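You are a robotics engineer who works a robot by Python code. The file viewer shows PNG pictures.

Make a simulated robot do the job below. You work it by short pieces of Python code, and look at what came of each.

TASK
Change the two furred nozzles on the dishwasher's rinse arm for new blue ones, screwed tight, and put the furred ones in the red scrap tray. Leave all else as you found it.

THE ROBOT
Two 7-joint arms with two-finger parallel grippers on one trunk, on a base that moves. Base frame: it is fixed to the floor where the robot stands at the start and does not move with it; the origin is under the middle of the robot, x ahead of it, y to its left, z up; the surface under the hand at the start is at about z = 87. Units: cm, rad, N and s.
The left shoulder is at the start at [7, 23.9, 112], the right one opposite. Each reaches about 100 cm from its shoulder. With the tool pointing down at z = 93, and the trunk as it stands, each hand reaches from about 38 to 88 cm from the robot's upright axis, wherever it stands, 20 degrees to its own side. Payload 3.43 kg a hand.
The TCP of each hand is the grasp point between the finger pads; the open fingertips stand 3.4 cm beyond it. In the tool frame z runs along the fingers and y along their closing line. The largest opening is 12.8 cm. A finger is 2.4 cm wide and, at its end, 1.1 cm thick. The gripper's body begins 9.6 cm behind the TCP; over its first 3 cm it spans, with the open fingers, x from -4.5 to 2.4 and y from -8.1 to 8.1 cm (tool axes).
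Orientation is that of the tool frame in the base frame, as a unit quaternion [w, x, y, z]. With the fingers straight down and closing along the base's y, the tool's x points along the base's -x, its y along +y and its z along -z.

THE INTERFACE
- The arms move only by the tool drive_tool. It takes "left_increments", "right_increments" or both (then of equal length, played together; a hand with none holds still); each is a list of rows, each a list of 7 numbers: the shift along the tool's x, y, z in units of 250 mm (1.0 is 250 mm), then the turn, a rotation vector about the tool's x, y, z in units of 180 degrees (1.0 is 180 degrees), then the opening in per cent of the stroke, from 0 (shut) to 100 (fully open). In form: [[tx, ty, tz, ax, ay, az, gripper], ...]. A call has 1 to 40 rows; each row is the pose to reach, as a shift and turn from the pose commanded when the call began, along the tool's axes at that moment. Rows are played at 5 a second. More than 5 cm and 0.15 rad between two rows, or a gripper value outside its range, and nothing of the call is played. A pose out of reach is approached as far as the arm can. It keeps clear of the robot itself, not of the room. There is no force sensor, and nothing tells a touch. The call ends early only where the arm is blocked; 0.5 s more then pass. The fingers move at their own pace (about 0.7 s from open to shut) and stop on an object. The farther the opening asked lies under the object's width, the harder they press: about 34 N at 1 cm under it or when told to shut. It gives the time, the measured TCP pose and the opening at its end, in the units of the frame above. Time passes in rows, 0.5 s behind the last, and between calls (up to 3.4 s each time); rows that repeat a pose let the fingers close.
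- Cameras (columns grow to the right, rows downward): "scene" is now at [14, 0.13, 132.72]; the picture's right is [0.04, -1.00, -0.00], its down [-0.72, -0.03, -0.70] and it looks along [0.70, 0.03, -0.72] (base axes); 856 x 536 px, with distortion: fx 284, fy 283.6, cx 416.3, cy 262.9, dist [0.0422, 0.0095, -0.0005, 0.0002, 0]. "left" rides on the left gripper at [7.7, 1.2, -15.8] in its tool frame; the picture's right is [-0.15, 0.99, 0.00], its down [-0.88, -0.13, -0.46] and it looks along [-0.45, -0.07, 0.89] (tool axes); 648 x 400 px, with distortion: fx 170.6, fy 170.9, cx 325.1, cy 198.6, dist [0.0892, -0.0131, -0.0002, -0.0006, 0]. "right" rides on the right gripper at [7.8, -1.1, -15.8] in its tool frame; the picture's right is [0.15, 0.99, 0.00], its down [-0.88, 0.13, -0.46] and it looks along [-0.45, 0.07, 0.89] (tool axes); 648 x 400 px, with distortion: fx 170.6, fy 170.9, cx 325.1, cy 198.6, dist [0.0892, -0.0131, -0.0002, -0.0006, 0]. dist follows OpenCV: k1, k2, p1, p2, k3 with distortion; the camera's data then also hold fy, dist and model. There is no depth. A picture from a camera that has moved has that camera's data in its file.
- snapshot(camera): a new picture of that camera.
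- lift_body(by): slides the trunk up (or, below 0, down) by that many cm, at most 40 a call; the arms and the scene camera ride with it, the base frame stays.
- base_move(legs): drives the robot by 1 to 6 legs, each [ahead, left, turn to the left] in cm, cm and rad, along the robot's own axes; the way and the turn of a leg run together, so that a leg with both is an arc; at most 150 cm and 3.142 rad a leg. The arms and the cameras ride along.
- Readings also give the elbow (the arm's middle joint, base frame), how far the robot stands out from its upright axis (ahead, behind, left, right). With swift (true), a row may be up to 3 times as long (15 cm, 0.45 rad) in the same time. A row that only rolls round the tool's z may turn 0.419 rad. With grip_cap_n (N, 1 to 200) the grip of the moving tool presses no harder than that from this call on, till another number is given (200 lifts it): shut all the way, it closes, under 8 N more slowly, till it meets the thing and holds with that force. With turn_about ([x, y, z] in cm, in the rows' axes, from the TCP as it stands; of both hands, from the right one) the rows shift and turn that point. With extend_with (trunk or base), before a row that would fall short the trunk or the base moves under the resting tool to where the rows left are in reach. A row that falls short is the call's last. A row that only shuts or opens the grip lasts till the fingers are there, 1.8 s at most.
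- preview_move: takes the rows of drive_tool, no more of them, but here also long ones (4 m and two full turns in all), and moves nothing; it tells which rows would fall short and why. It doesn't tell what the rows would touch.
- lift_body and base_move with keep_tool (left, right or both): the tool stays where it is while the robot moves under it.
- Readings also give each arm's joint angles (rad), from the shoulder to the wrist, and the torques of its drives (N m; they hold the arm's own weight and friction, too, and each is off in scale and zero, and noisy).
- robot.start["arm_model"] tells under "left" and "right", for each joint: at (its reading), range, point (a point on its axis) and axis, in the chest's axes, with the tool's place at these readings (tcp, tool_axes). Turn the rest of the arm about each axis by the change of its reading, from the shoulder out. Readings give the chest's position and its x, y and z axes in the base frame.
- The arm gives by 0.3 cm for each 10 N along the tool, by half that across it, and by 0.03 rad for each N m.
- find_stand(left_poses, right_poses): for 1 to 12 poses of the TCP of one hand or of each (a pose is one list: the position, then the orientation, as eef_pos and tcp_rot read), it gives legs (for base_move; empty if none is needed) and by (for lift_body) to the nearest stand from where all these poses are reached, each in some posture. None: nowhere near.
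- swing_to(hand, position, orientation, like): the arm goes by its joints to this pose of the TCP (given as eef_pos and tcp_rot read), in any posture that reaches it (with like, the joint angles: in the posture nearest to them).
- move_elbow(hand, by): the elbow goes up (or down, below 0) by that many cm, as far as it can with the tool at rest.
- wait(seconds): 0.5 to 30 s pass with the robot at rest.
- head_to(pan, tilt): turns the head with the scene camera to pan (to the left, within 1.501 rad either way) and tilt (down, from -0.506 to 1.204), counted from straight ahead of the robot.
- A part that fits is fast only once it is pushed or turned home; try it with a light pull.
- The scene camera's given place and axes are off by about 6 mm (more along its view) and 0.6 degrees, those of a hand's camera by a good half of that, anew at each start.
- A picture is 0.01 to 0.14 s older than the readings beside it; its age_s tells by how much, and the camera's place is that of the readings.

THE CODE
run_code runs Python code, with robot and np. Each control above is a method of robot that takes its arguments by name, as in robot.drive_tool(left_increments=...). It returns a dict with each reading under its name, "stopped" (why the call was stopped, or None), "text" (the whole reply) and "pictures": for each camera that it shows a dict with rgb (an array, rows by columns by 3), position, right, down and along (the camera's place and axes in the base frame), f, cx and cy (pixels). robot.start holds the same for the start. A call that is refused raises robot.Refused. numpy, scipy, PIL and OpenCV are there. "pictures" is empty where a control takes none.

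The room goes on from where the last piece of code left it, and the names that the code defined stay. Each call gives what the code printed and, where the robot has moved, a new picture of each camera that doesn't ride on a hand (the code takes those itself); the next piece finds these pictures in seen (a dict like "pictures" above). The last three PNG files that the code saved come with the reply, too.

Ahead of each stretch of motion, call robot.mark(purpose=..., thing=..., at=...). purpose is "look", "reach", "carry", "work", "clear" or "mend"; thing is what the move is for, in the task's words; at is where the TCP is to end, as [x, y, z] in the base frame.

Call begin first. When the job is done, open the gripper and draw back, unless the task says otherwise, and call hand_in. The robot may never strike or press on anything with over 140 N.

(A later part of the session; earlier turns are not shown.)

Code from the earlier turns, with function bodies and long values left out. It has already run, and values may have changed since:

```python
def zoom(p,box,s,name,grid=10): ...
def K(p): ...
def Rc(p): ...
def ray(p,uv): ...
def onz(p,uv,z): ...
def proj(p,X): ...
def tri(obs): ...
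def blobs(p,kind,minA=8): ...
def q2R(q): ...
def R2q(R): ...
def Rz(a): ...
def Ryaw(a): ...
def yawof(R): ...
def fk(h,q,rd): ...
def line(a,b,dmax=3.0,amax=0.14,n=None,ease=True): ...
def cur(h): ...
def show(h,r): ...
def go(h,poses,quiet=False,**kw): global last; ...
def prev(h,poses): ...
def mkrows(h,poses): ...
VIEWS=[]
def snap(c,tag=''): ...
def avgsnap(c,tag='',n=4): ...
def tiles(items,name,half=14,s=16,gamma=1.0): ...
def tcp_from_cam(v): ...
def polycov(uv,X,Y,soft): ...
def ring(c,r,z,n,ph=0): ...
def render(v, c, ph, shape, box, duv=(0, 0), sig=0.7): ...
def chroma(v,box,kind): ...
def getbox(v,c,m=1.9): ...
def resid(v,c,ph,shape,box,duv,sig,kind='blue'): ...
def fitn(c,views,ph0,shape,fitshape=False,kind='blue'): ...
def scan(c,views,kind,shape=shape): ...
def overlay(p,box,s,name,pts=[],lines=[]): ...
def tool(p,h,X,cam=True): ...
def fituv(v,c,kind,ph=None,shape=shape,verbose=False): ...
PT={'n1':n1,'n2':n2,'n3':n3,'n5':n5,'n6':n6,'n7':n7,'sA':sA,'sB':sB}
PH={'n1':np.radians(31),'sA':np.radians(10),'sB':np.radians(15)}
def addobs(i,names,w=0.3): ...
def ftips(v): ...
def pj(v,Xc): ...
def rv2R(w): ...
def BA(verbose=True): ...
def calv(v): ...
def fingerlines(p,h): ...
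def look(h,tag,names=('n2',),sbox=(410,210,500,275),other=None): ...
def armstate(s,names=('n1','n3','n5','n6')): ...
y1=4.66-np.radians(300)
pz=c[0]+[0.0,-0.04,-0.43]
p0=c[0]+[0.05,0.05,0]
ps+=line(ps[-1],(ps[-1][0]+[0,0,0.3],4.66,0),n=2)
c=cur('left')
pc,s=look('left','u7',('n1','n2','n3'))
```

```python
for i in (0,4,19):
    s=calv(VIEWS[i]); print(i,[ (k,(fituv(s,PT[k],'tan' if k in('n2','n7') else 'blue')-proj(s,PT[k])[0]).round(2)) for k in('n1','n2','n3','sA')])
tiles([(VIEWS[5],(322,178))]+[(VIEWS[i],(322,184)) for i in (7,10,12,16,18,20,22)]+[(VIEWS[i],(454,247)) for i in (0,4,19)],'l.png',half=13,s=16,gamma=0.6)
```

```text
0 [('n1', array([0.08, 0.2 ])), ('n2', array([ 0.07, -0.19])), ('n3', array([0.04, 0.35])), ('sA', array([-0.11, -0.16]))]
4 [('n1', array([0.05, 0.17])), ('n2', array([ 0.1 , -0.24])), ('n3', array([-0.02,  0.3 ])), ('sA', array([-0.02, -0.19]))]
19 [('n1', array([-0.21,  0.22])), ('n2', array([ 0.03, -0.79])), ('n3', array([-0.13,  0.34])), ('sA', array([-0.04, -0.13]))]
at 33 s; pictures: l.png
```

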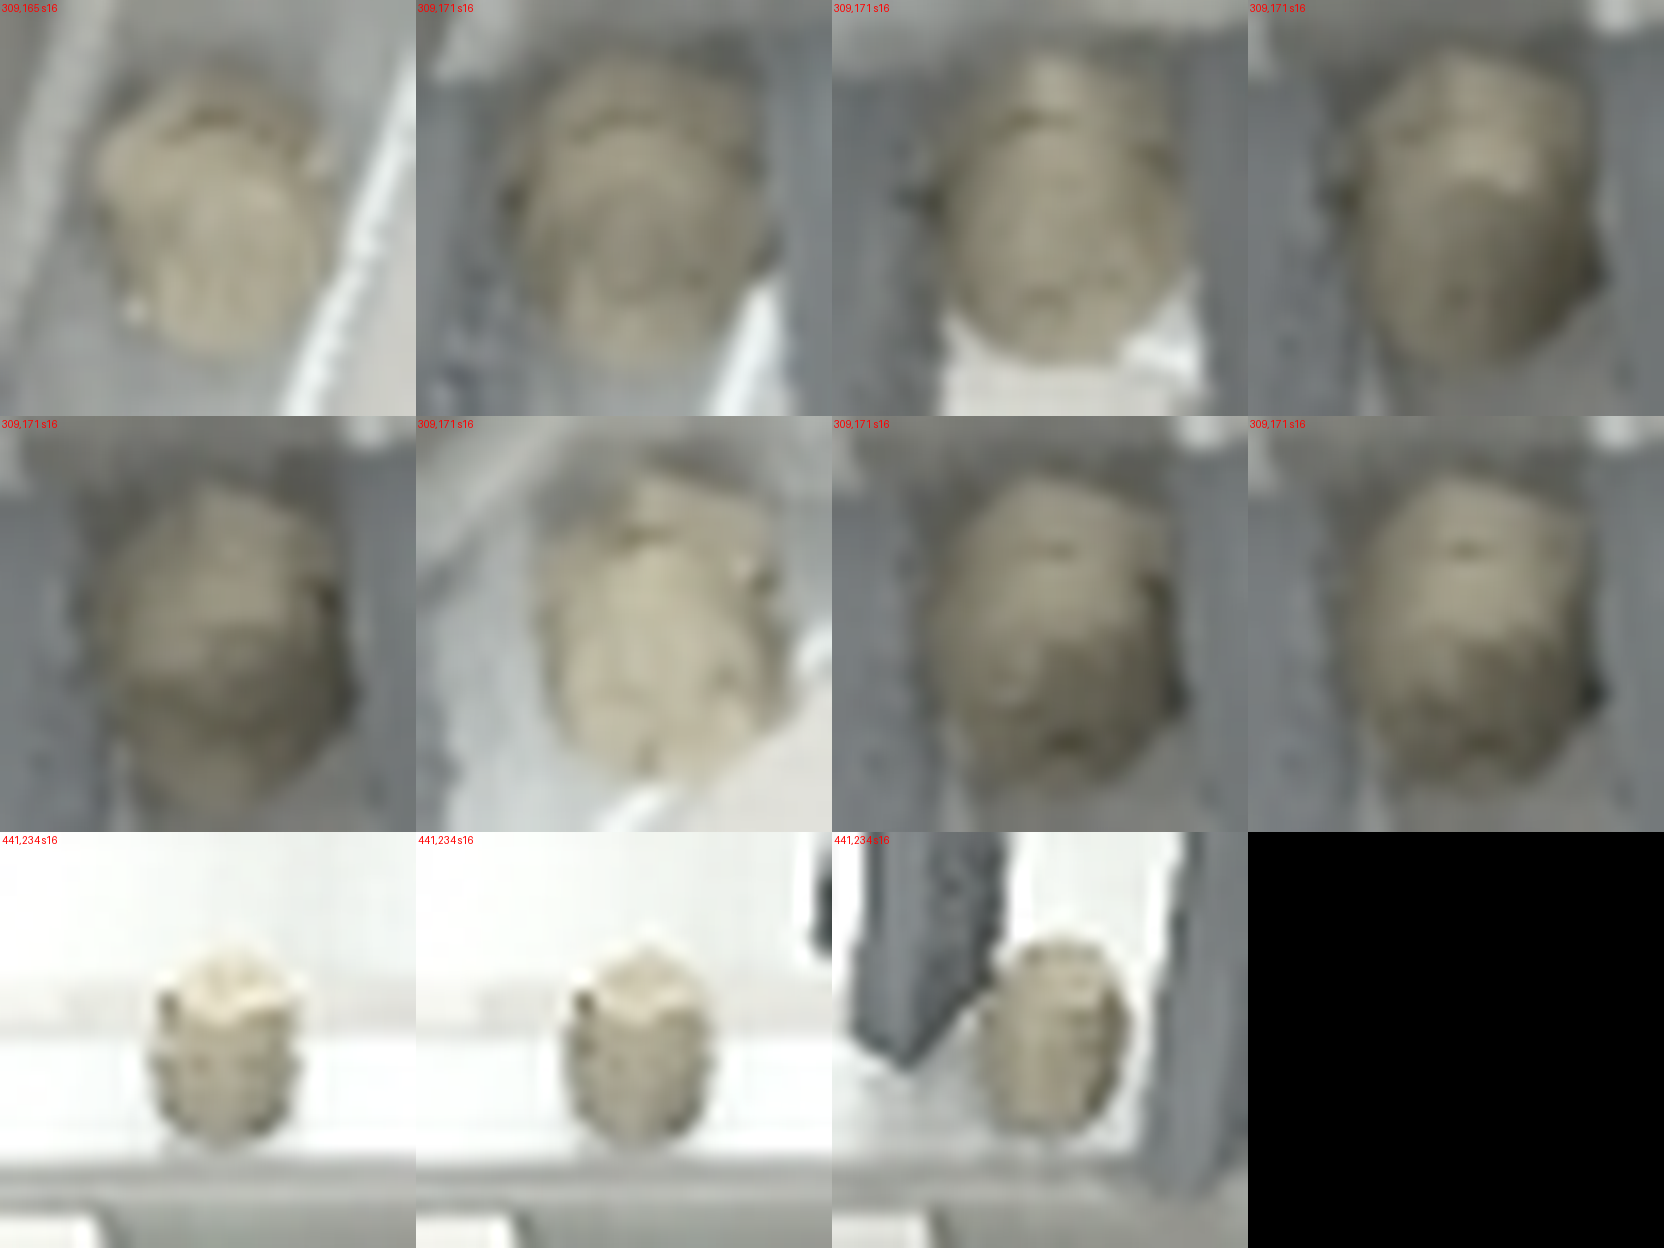

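```python
c=cur('left'); pz=c[0]+[0.0,-0.02,-0.8]
ps=line(c,(pz,c[1],0),n=3)+[(pz,c[1],3.3)]
ps+=line(ps[-1],(pz,y1,3.3),amax=0.38)
go('left',ps)
pc,s=look('left','u8',('n1','n2','n3'))
print(armstate(s))
for k in('n1','n2'):
    kind='tan' if k=='n2' else 'blue'
    print(k,onz(pc,fituv(pc,PT[k],kind),PT[k][2]), fituv(s,PT[k],kind)-proj(s,PT[k])[0])
```

```text
t=37.8 left pos [59.63 -6.42 94.59] err [-0.08 -0.    0.16] yaw -0.576 roterr [-0.002 -0.001  0.002] open 3.37 stopped None
   q [1.646, 0.127, -1.494, 1.503, -1.504, 1.656, -2.335] tau [27.54, -0.22, 11.61, 0.05, 0.04, 0.23, -0.01] elbow [49.85, 25.95, 115.4]
view 24 tcp cam [59.573 -6.397 94.547]
{'n1': array([-0.15,  0.2 ]), 'n3': array([-0.13,  0.18]), 'n5': array([-0.28,  0.05]), 'n6': array([-0.31,  0.09])}
n1 [59.211 -0.235 92.334] [-0.147  0.198]
n2 [59.65  -6.317 92.333] [-0.067 -1.29 ]
at 38 s; pictures: scene, l.png, a.png
```

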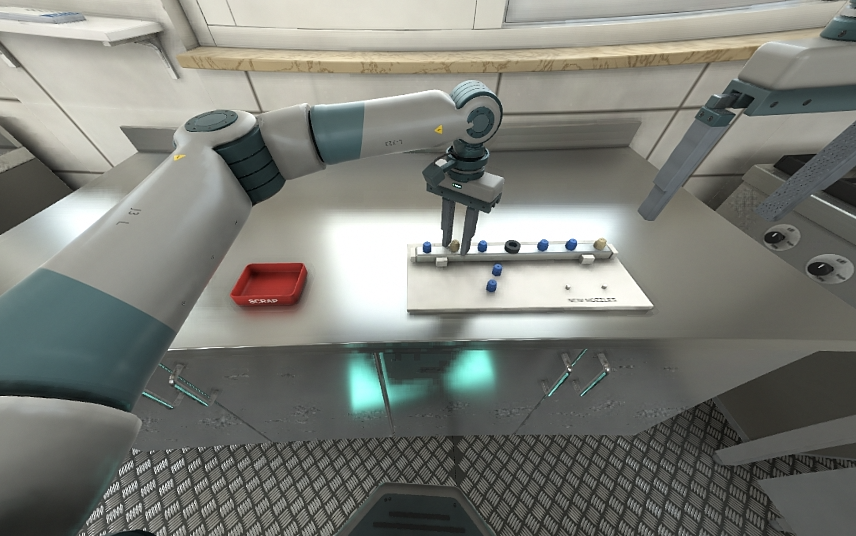

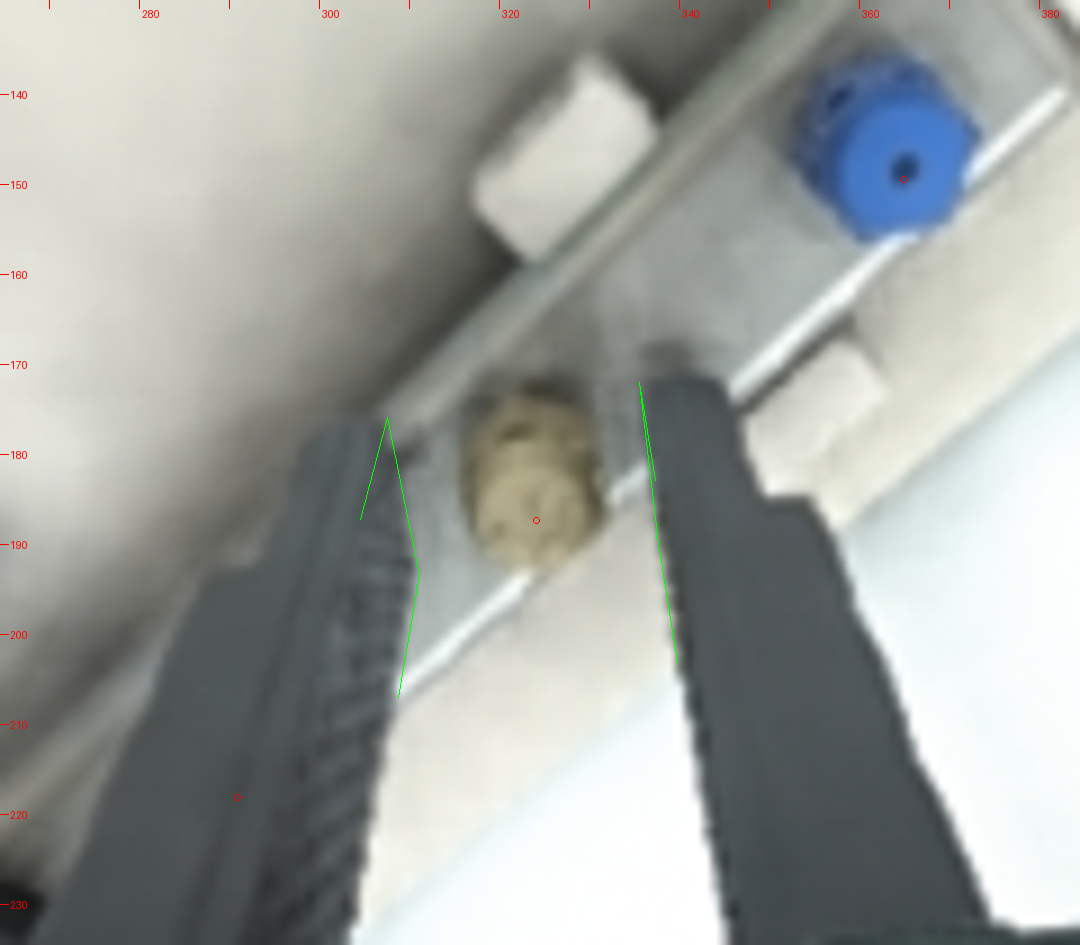

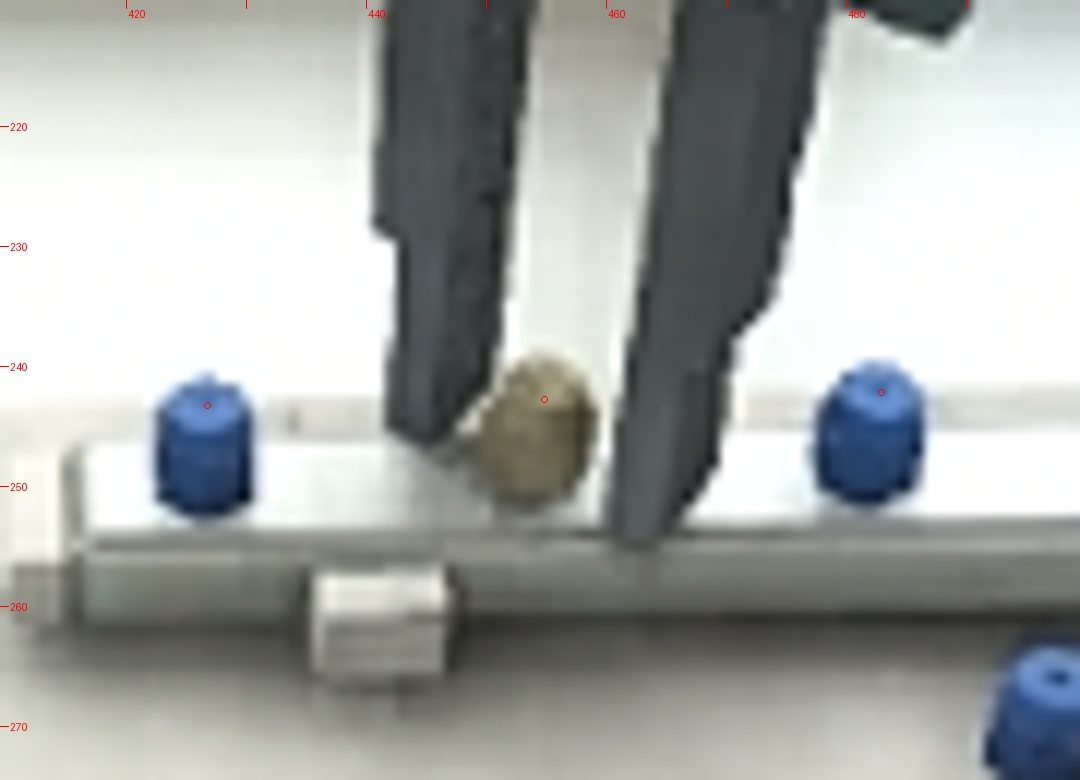

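```python
c=cur('left'); p0=c[0]+[0.02,0.08,0]
ps=[(p0,y1,3.3),(p0,y1,0)]
ps+=line(ps[-1],(p0+[0,0,0.3],4.66,0),amax=0.27); ps+=line(ps[-1],(ps[-1][0]+[0,0,0.4],4.66,0),n=2)
go('left',ps)
pc,s=look('left','u9',('n1','n2','n3'))
print(armstate(s))
```

```text
t=43.5 left pos [59.75 -6.38 95.15] err [ 0.02 -0.04  0.02] yaw 4.660 roterr [ 0.003  0.003 -0.003] open 1.97 stopped None
   q [1.799, 0.122, -1.7, 1.499, -1.339, 1.489, 2.869] tau [27.73, 1.09, 11.15, -1.94, 0.02, 0.23, -0.01] elbow [48.87, 25.95, 121.17]
view 26 tcp cam [59.688 -6.161 95.092]
{'n1': array([-0.17,  0.41]), 'n3': array([-0.15,  0.38]), 'n5': array([-0.22,  0.21]), 'n6': array([-0.27,  0.18])}
at 43 s; pictures: scene, l.png, a.png
```

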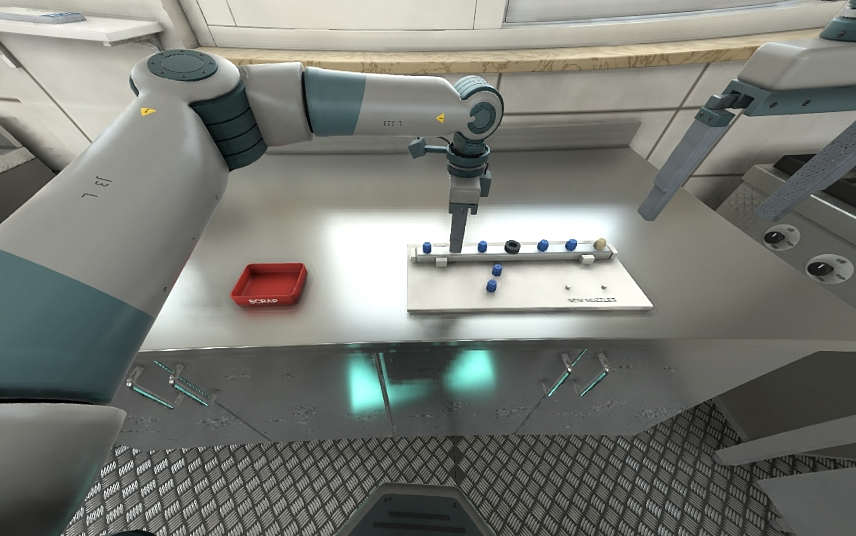

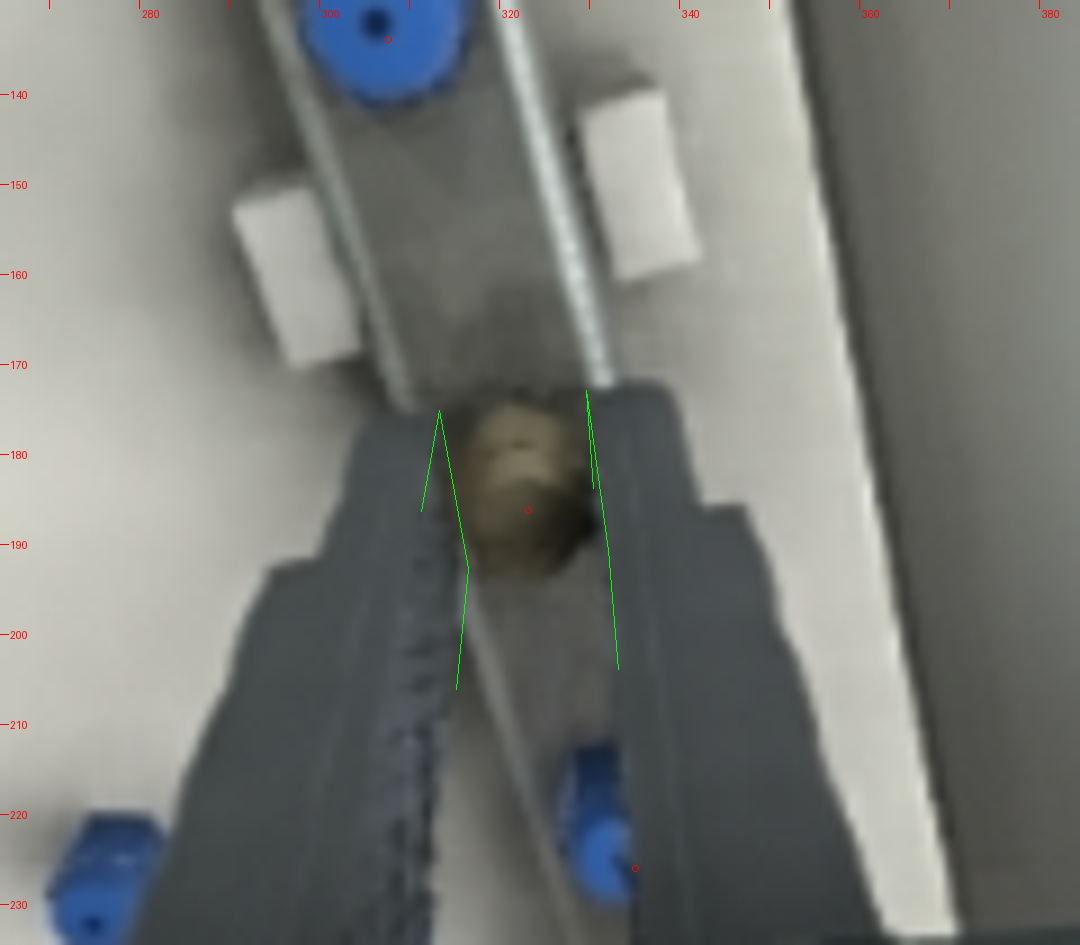

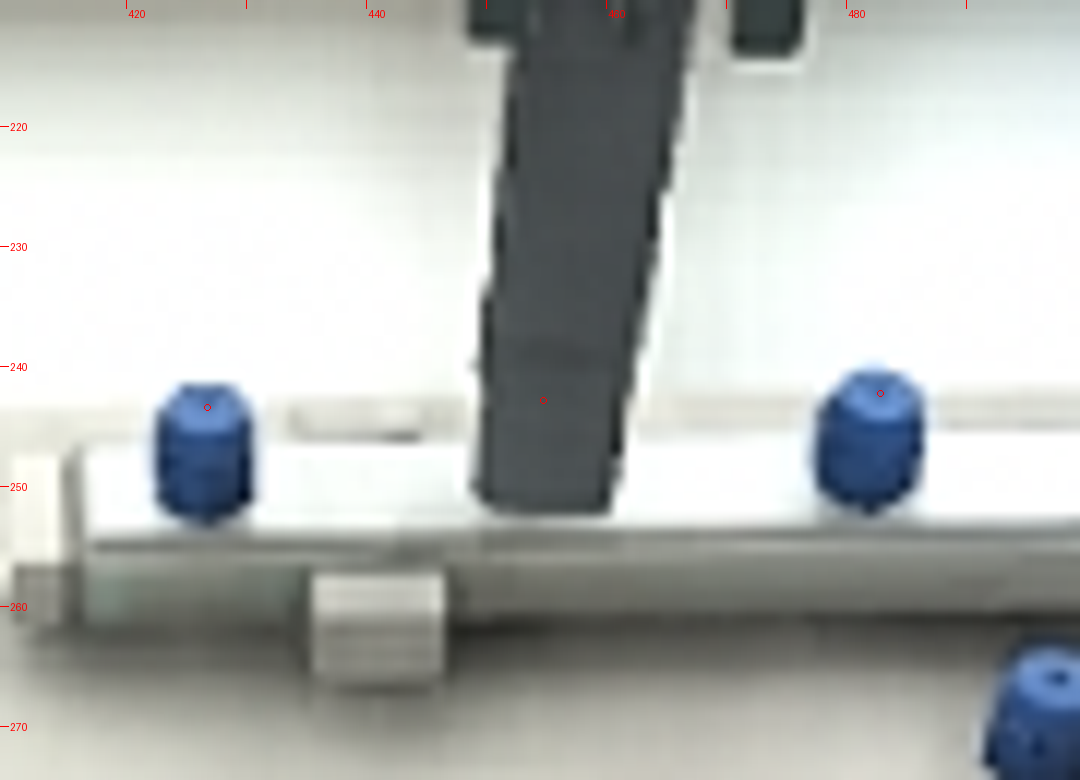

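```python
def path(keys,dmax=4.0,amax=0.14,rnd=2.0):
    # keys: [(p,yaw,g),...]; corners rounded; eased at both ends
    Pk=np.array([np.r_[k[0],k[1],k[2]] for k in keys],float)
    dense=[Pk[0]]
    for i in range(1,len(Pk)):
        a,b=Pk[i-1],Pk[i]
        if i<len(Pk)-1:
            c=Pk[i+1]; la=np.linalg.norm(b[:3]-a[:3]); lc=np.linalg.norm(c[:3]-b[:3])
            s=b+(a-b)*min(rnd/max(la,1e-6),.5); e=b+(c-b)*min(rnd*2/max(lc,1e-6),.5)
            dense+= [ (1-t)**2*s+2*t*(1-t)*b+t*t*e for t in np.linspace(0,1,12)]
        else: dense.append(b)
    D=np.array(dense); d=np.diff(D,axis=0)
    cost=np.r_[0,np.cumsum(np.maximum(np.linalg.norm(d[:,:3],axis=1)/dmax,abs(d[:,3])/amax)+1e-9)]
    T=cost[-1]; n=int(np.ceil(T+2.2)); w=np.ones(n)
    if n>=4: w[0]=w[-1]=0.25; w[1]=w[-2]=0.65
    s=np.cumsum(w)/w.sum()*T
    O=np.array([np.interp(s,cost,D[:,j]) for j in range(5)]).T
    return [(o[:3],o[3],o[4]) for o in O]
print(onz(calv(VIEWS[4]),(265,305),87.0),onz(calv(VIEWS[4]),(265,295.7),89.9), onz(calv(VIEWS[4]),(275,271.5),87.25),onz(calv(VIEWS[4]),(275,263.2),89.9))
c=cur('left')
ps=line(c,(c[0]+[0,0,1.2],4.66,0),n=2)
ps+=path([ps[-1],(c[0]+[0,0,5],4.66,0),([50.3,33.0,98],4.72,0),([50.3,33.0,91.45],4.72,0)],rnd=2.5)
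print(len(ps)); r=prev('left',ps)
if 'every row' in r['text']:
    robot.mark(purpose='carry',thing='furred nozzle to the red scrap tray',at=[50.3,33.0,91.5])
    go('left',ps)
    p=avgsnap('left','tray'); zoom(p,(220,100,430,260),6,'l.png')
    s=avgsnap('scene','tray'); zoom(s,(410,225,510,300),12,'a.png'); zoom(s,(220,240,320,320),10,'r.png')
```

```text
[46.108 31.043 87.   ] [46.184 29.974 89.9  ] [54.745 32.399 87.25 ] [54.711 31.436 89.9  ]
17
every row is in reach
t=48.1 left pos [50.23 33.23 91.53] err [-0.07  0.23  0.08] yaw 4.720 roterr [0.001 0.001 0.001] open 1.97 stopped None
   q [1.791, 1.08, -1.752, 2.117, -1.48, 1.527, 2.604] tau [18.23, -3.71, 10.78, 0.33, -0.1, 0.15, 0.04] elbow [29.67, 60.24, 116.61]
at 48 s; pictures: scene, l.png, a.png, r.png
```

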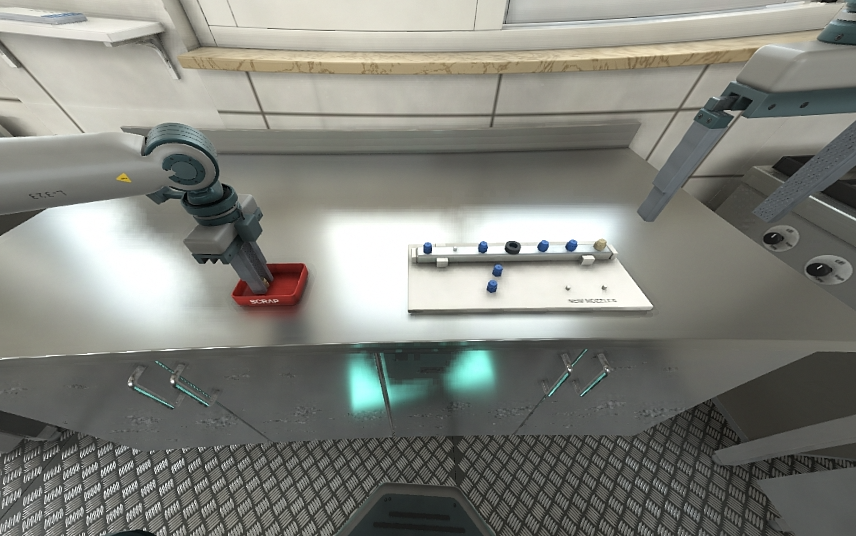

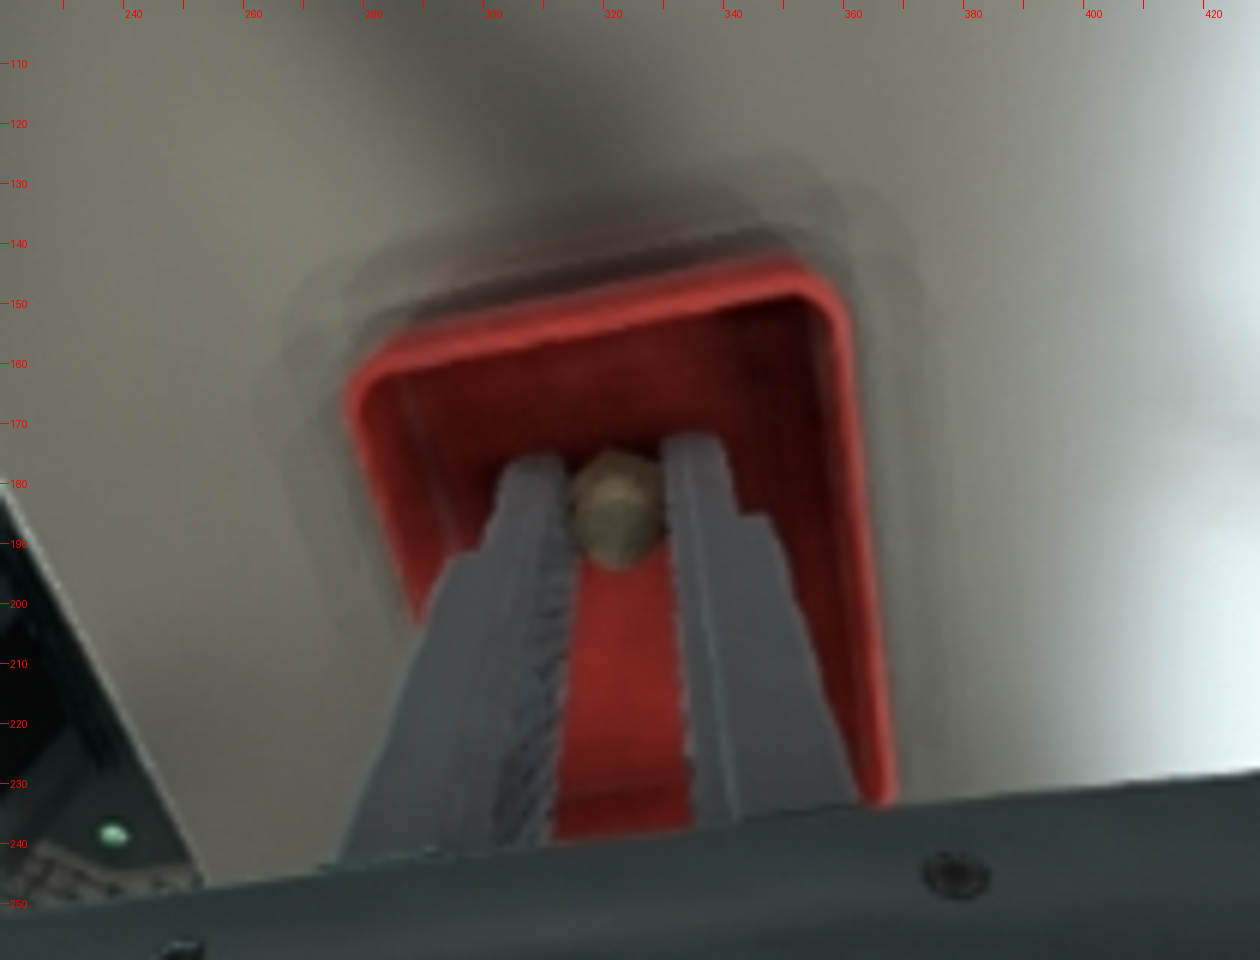

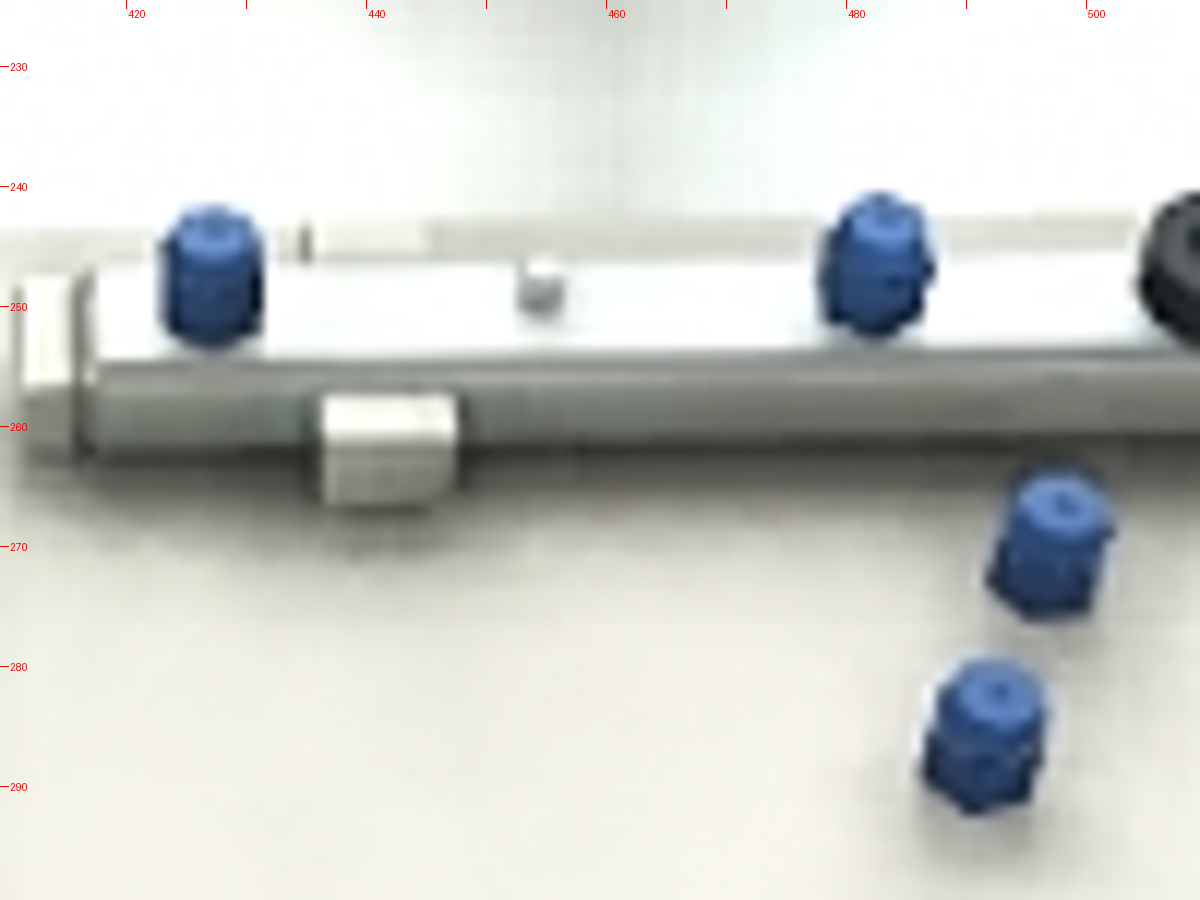

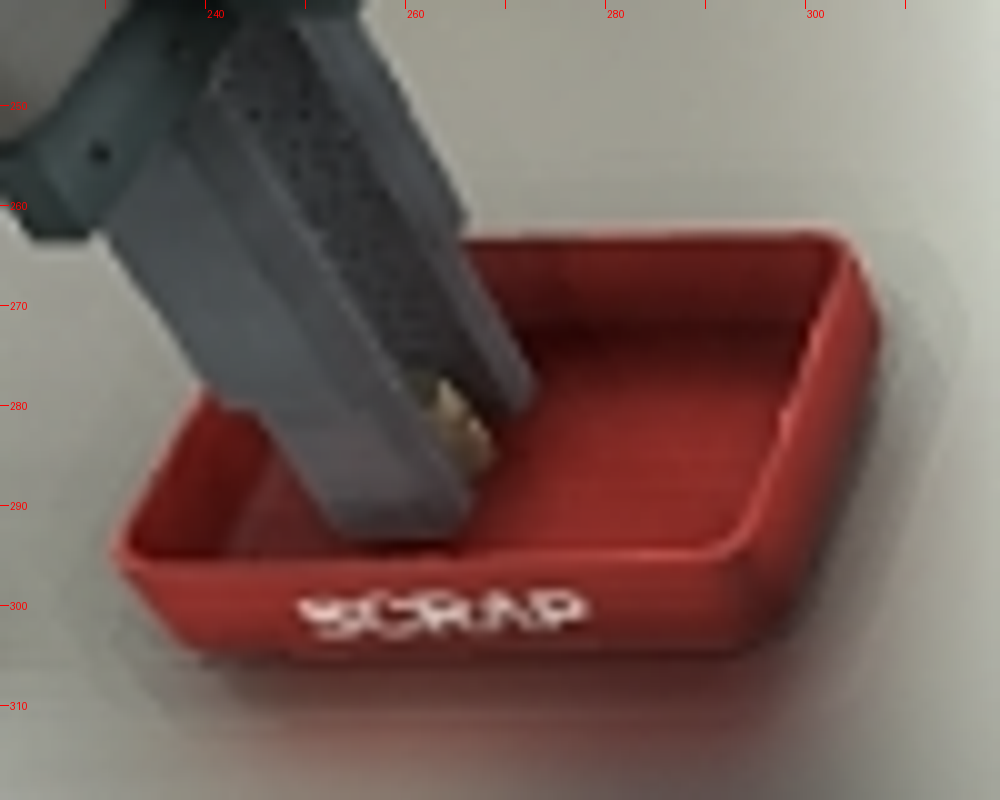

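```python
c=cur('left'); sBp=PT['sB']
def plan(yw):
    ps=[(c[0],c[1],3.4),(c[0],c[1],3.4)]
    ps+=path([ps[-1],(c[0]+[0,0,6.5],c[1],3.4),([sBp[0],sBp[1],97.5],yw,3.4),([sBp[0]-0.03,sBp[1]-0.08,94.6],yw,3.4)],rnd=2.5)
    return ps
for yw in (4.974,3.927):
    ps=plan(yw); print(len(ps)); r=prev('left',ps)
```

```text
18
every row is in reach
18
every row is in reach
at 48 s; pictures: scene
```

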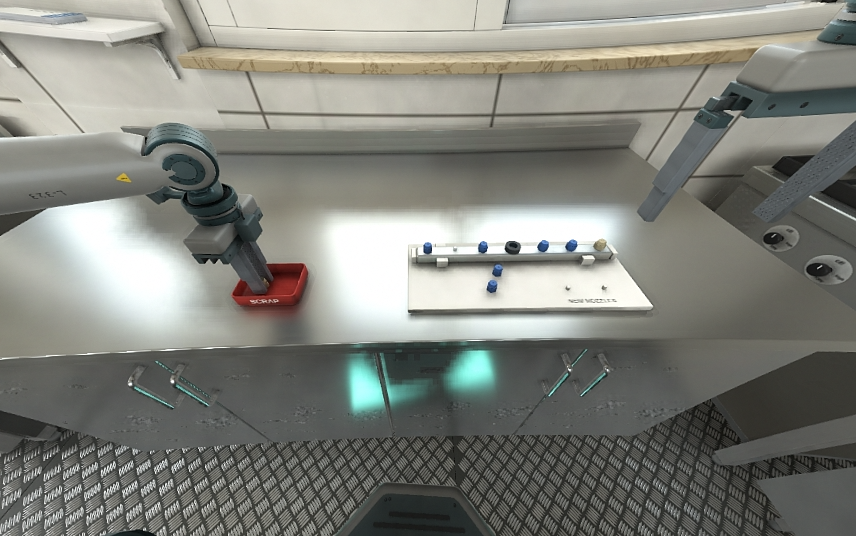

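```python
ps=plan(3.927)
robot.mark(purpose='clear',thing='furred nozzle in the red scrap tray',at=[50.3,33.0,91.5])
go('left',ps[:1],quiet=True)
robot.mark(purpose='reach',thing='new blue nozzle',at=[50.8,-13.3,92.1])
go('left',ps[2:])
pc,s=look('left','p1',('sA','sB','n3'),sbox=(450,225,540,305))
for k in('sA','sB'):
    print(k,onz(pc,fituv(pc,PT[k],'blue',verbose=True),PT[k][2]))
scan(PT['sB'],[pc],'blue')
zoom(s,(220,240,320,320),8,'r.png')
```

```text
t=53.0 left pos [ 50.58 -13.22  94.83] err [-0.221  0.158  0.23 ] yaw 3.927 roterr [-0.002  0.004  0.003] open 3.4 stopped None
   q [1.778, 0.003, -1.639, 1.646, -1.368, 1.485, 2.416] tau [25.51, 2.33, 11.26, -0.79, -0.1, 0.02, 0.04] elbow [48.85, 20.75, 120.79]
view 30 tcp cam [ 50.462 -13.063  94.777]
left p1 4.64 10.0 [-1.894  0.541]
sA [ 54.98  -14.914  90.185]
left p1 3.59 50.0 [ 0.878 -2.847]
sB [ 51.204 -13.157  90.139]
left p1 best 55 duv [ 0.981 -2.599] uv [327.197 175.656] [3.59 3.6  3.6  3.6  3.6  3.6  3.6  3.6  3.59 3.59 3.59 3.59]
at 53 s; pictures: scene, l.png, a.png, r.png
```

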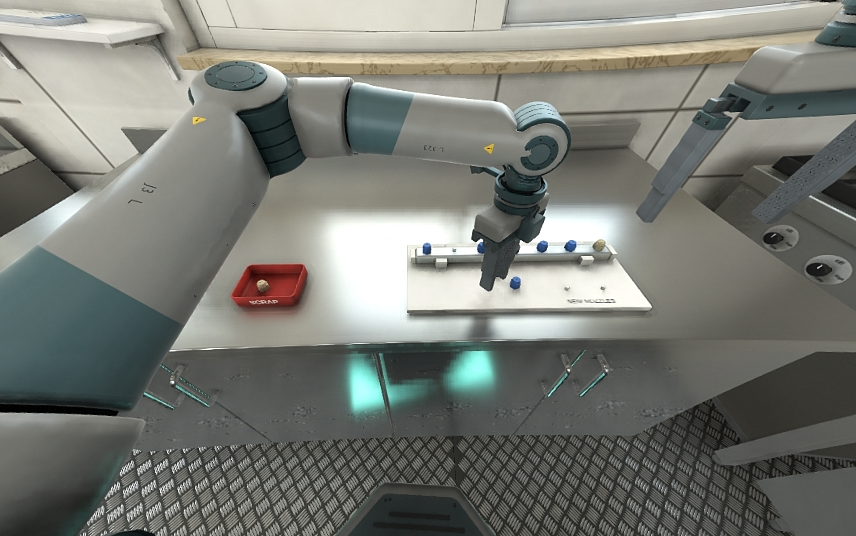

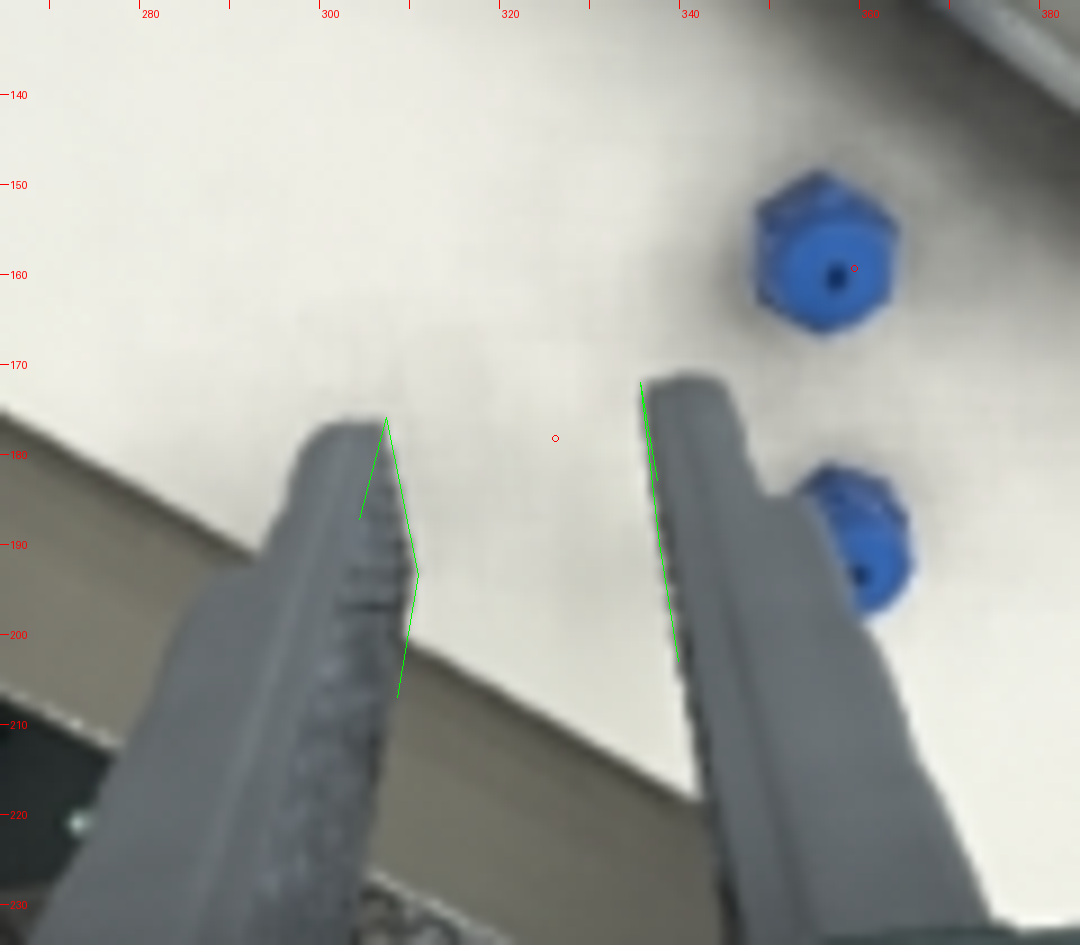

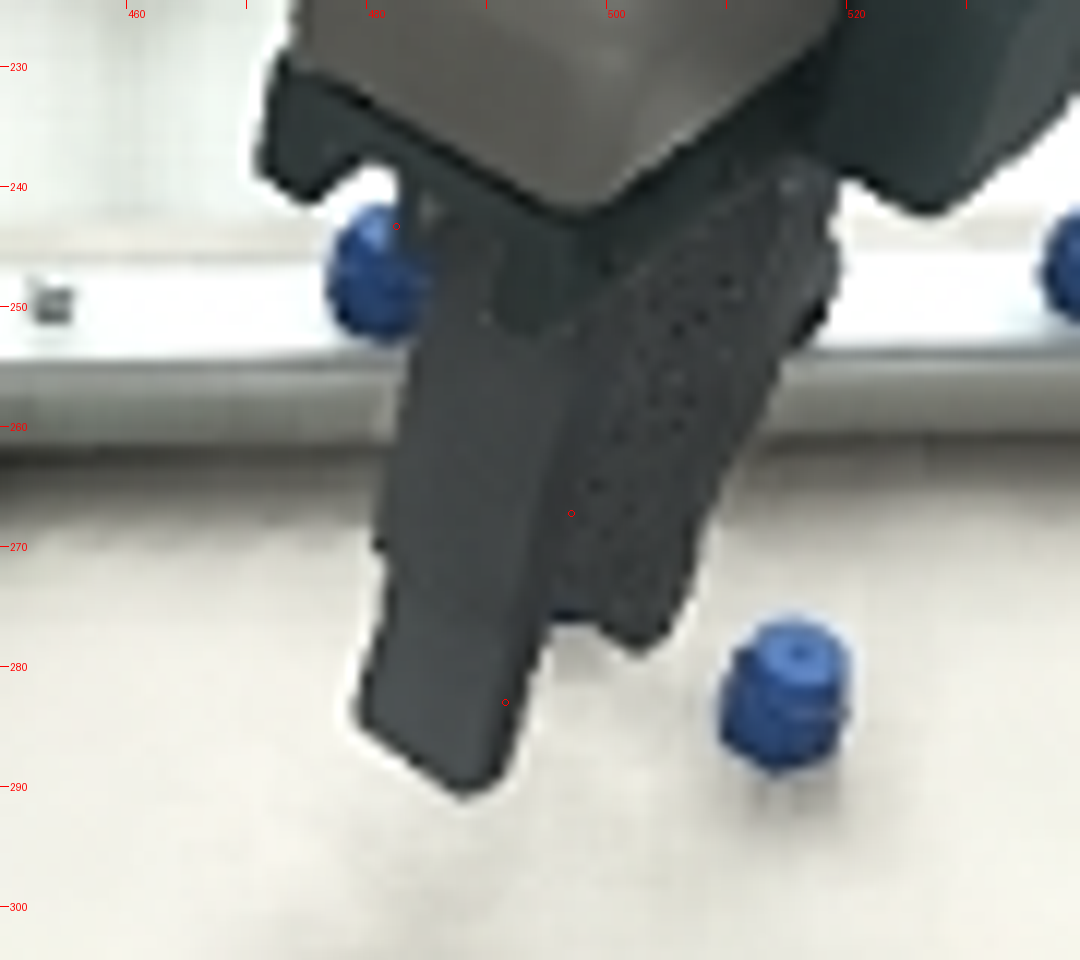

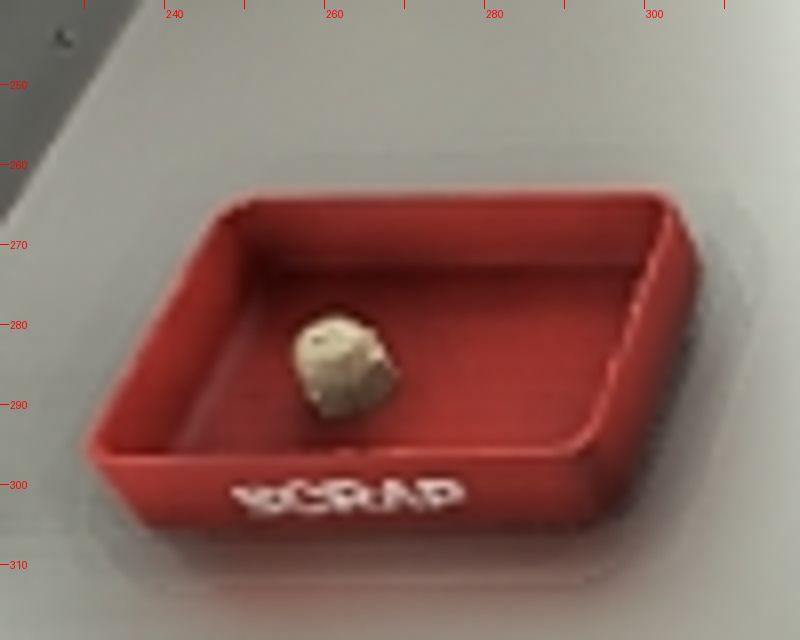

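```python
for p_ in ps: print(p_[0],round(p_[1],2))
X,e=tri([(pc,(360.1,193.4)),(s,(516.1,278.9))]); print(X,e)
print(onz(pc,(360.1,193.4),90.15),onz(s,(516.1,278.9),90.15),onz(pc,(357.4,160.3),90.15))
rr=calv(avgsnap('right','p1')); zoom(rr,(360,150,480,235),10,'r.png')
s2=avgsnap('scene','p1b'); print(np.abs(s2['rgb'].astype(int)-s['rgb'])[265:300,500:530].max())
p_=pc['raw']; zoom(p_,(200,60,480,260),5,'l.png')
```

```text
[50.3  33.   91.45] 4.72
[50.3  33.   91.45] 4.72
[50.3   33.    92.423] 4.72
[50.3   33.    94.954] 4.72
[50.325 30.785 97.642] 4.68
[50.37  26.911 97.891] 4.62
[50.414 23.017 97.853] 4.55
[50.459 19.124 97.815] 4.48
[50.504 15.231 97.777] 4.42
[50.548 11.337 97.739] 4.35
[50.593  7.444 97.702] 4.28
[50.638  3.55  97.664] 4.22
[50.682 -0.343 97.626] 4.15
[50.727 -4.236 97.588] 4.08
[50.772 -8.13  97.55 ] 4.02
[ 50.815 -12.014  97.395] 3.95
[ 50.811 -13.352  95.573] 3.93
[ 50.801 -13.378  94.6  ] 3.93
[ 51.891 -18.151  90.377] [0.04, 0.04]
[ 51.838 -18.218  90.15 ] [ 52.109 -18.287  90.15 ] [ 54.935 -14.944  90.15 ]
2
at 53 s; pictures: r.png, l.png
```

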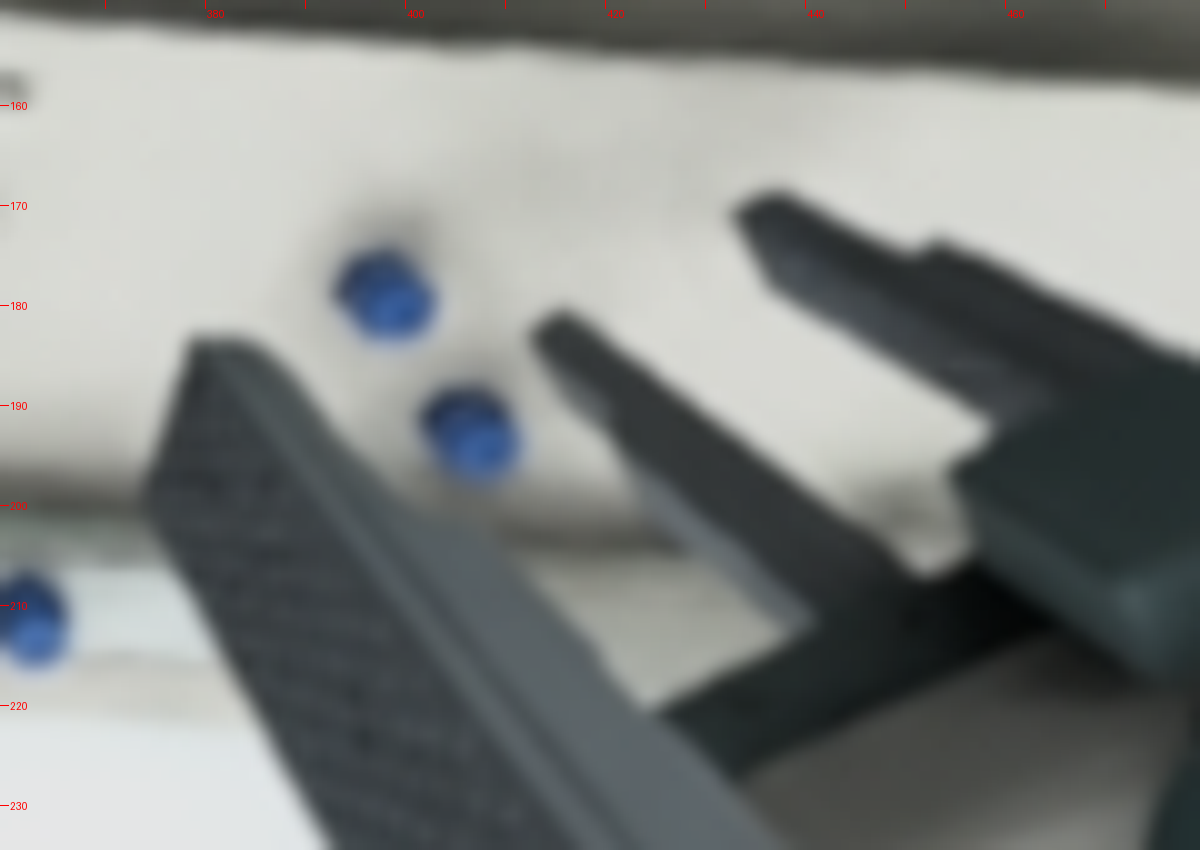

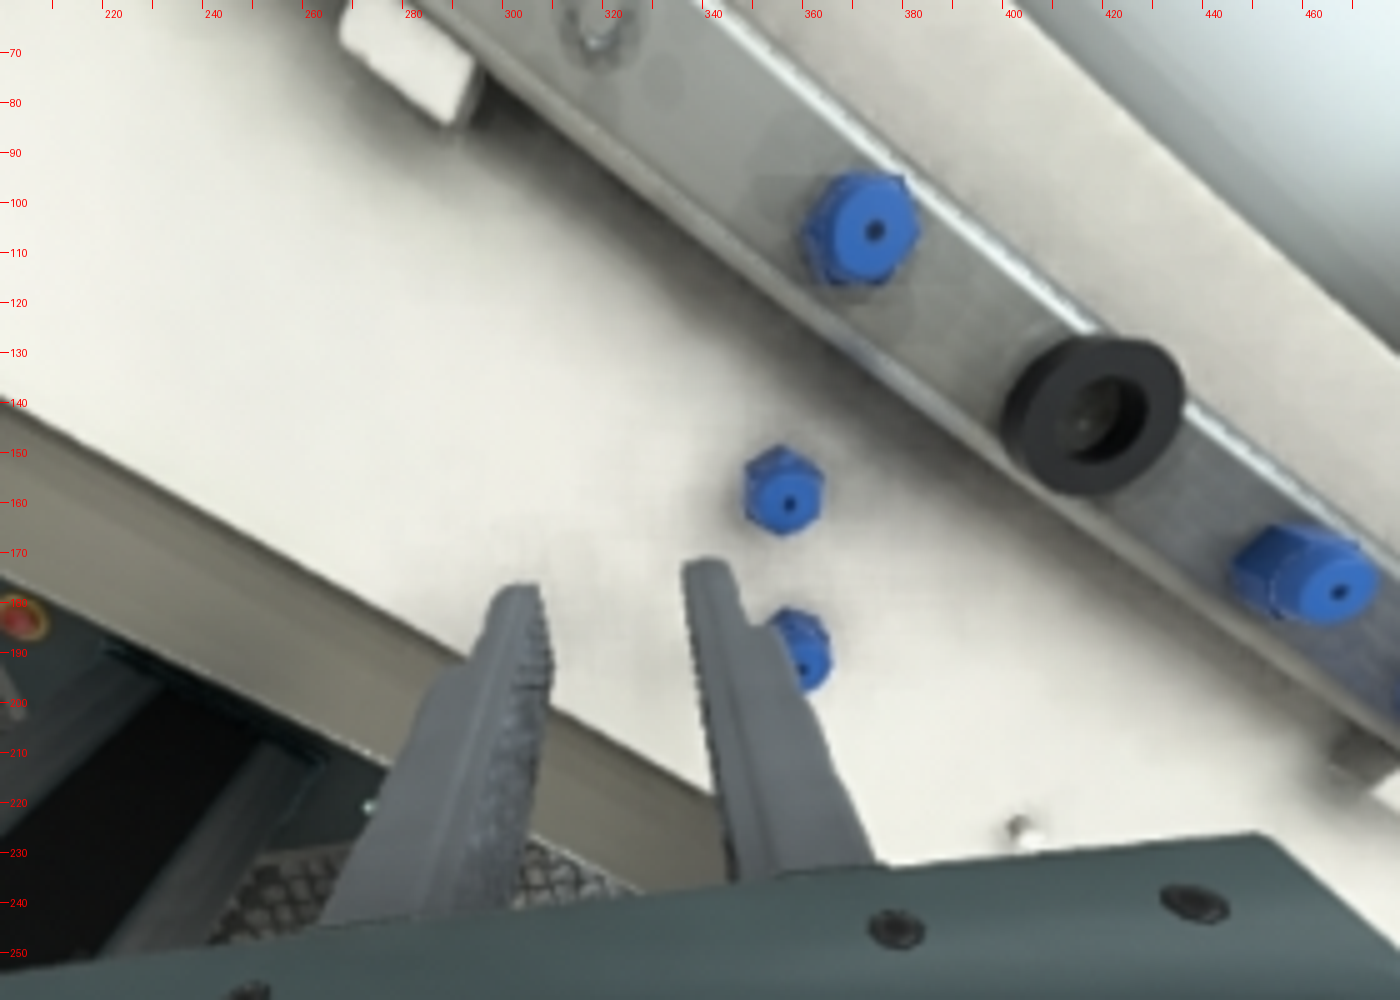

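```python
PT['sB']=np.array([52.0,-18.22,90.15]); PH.pop('sB')
print(scan(PT['sA'],[pc],'blue'))
robot.mark(purpose='reach',thing='new blue nozzle',at=[55.15,-15.05,92.1])
c=cur('left')
go('left',line(c,([55.2,-15.15,94.4],3.84,3.4),n=4))
def rel(pc,k,kind='blue',z=None,ph=None):
    # place of nozzle k's axis relative to the tool axis, in base axes and tool axes
    X=onz(pc,fituv(pc,PT[k],kind,ph),PT[k][2] if z is None else z); t,R=tcp_from_cam(pc['raw'])
    loc=R.T@(X-t); print(k,'seen at',X,'tool frame',loc); d=R@np.array([loc[0],loc[1],0]); d[2]=0; return d
pc,s=look('left','p2',('sA','sB','n3'),sbox=(450,225,540,305))
d=rel(pc,'sA'); print(d)
scan(PT['sA'],[pc],'blue')
```

```text
left p1 best 5 duv [-1.903  0.532] uv [357.504 159.92 ] [4.79 4.62 4.64 4.79 5.05 5.33 5.56 5.7  5.7  5.56 5.34 5.06]
[array([357.504, 159.92 ])]
t=54.5 left pos [ 54.85 -15.03  94.62] err [-0.35  0.12  0.22] yaw 3.840 roterr [-0.001 -0.003 -0.001] open 3.4 stopped None
   q [1.759, -0.049, -1.642, 1.464, -1.381, 1.51, 2.197] tau [26.07, 1.82, 11.4, -0.5, -0.07, 0.03, 0.01] elbow [49.06, 18.8, 119.92]
view 34 tcp cam [ 55.012 -14.725  94.689]
sA seen at [ 55.166 -14.747  90.185] tool frame [0.09  0.101 4.504]
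[ 0.134 -0.02   0.   ]
left p2 best 5 duv [-2.027 -1.2  ] uv [323.726 179.047] [5.52 5.49 5.57 5.73 5.93 6.09 6.18 6.2  6.16 6.04 5.86 5.66]
at 54 s; pictures: scene, l.png, a.png
```

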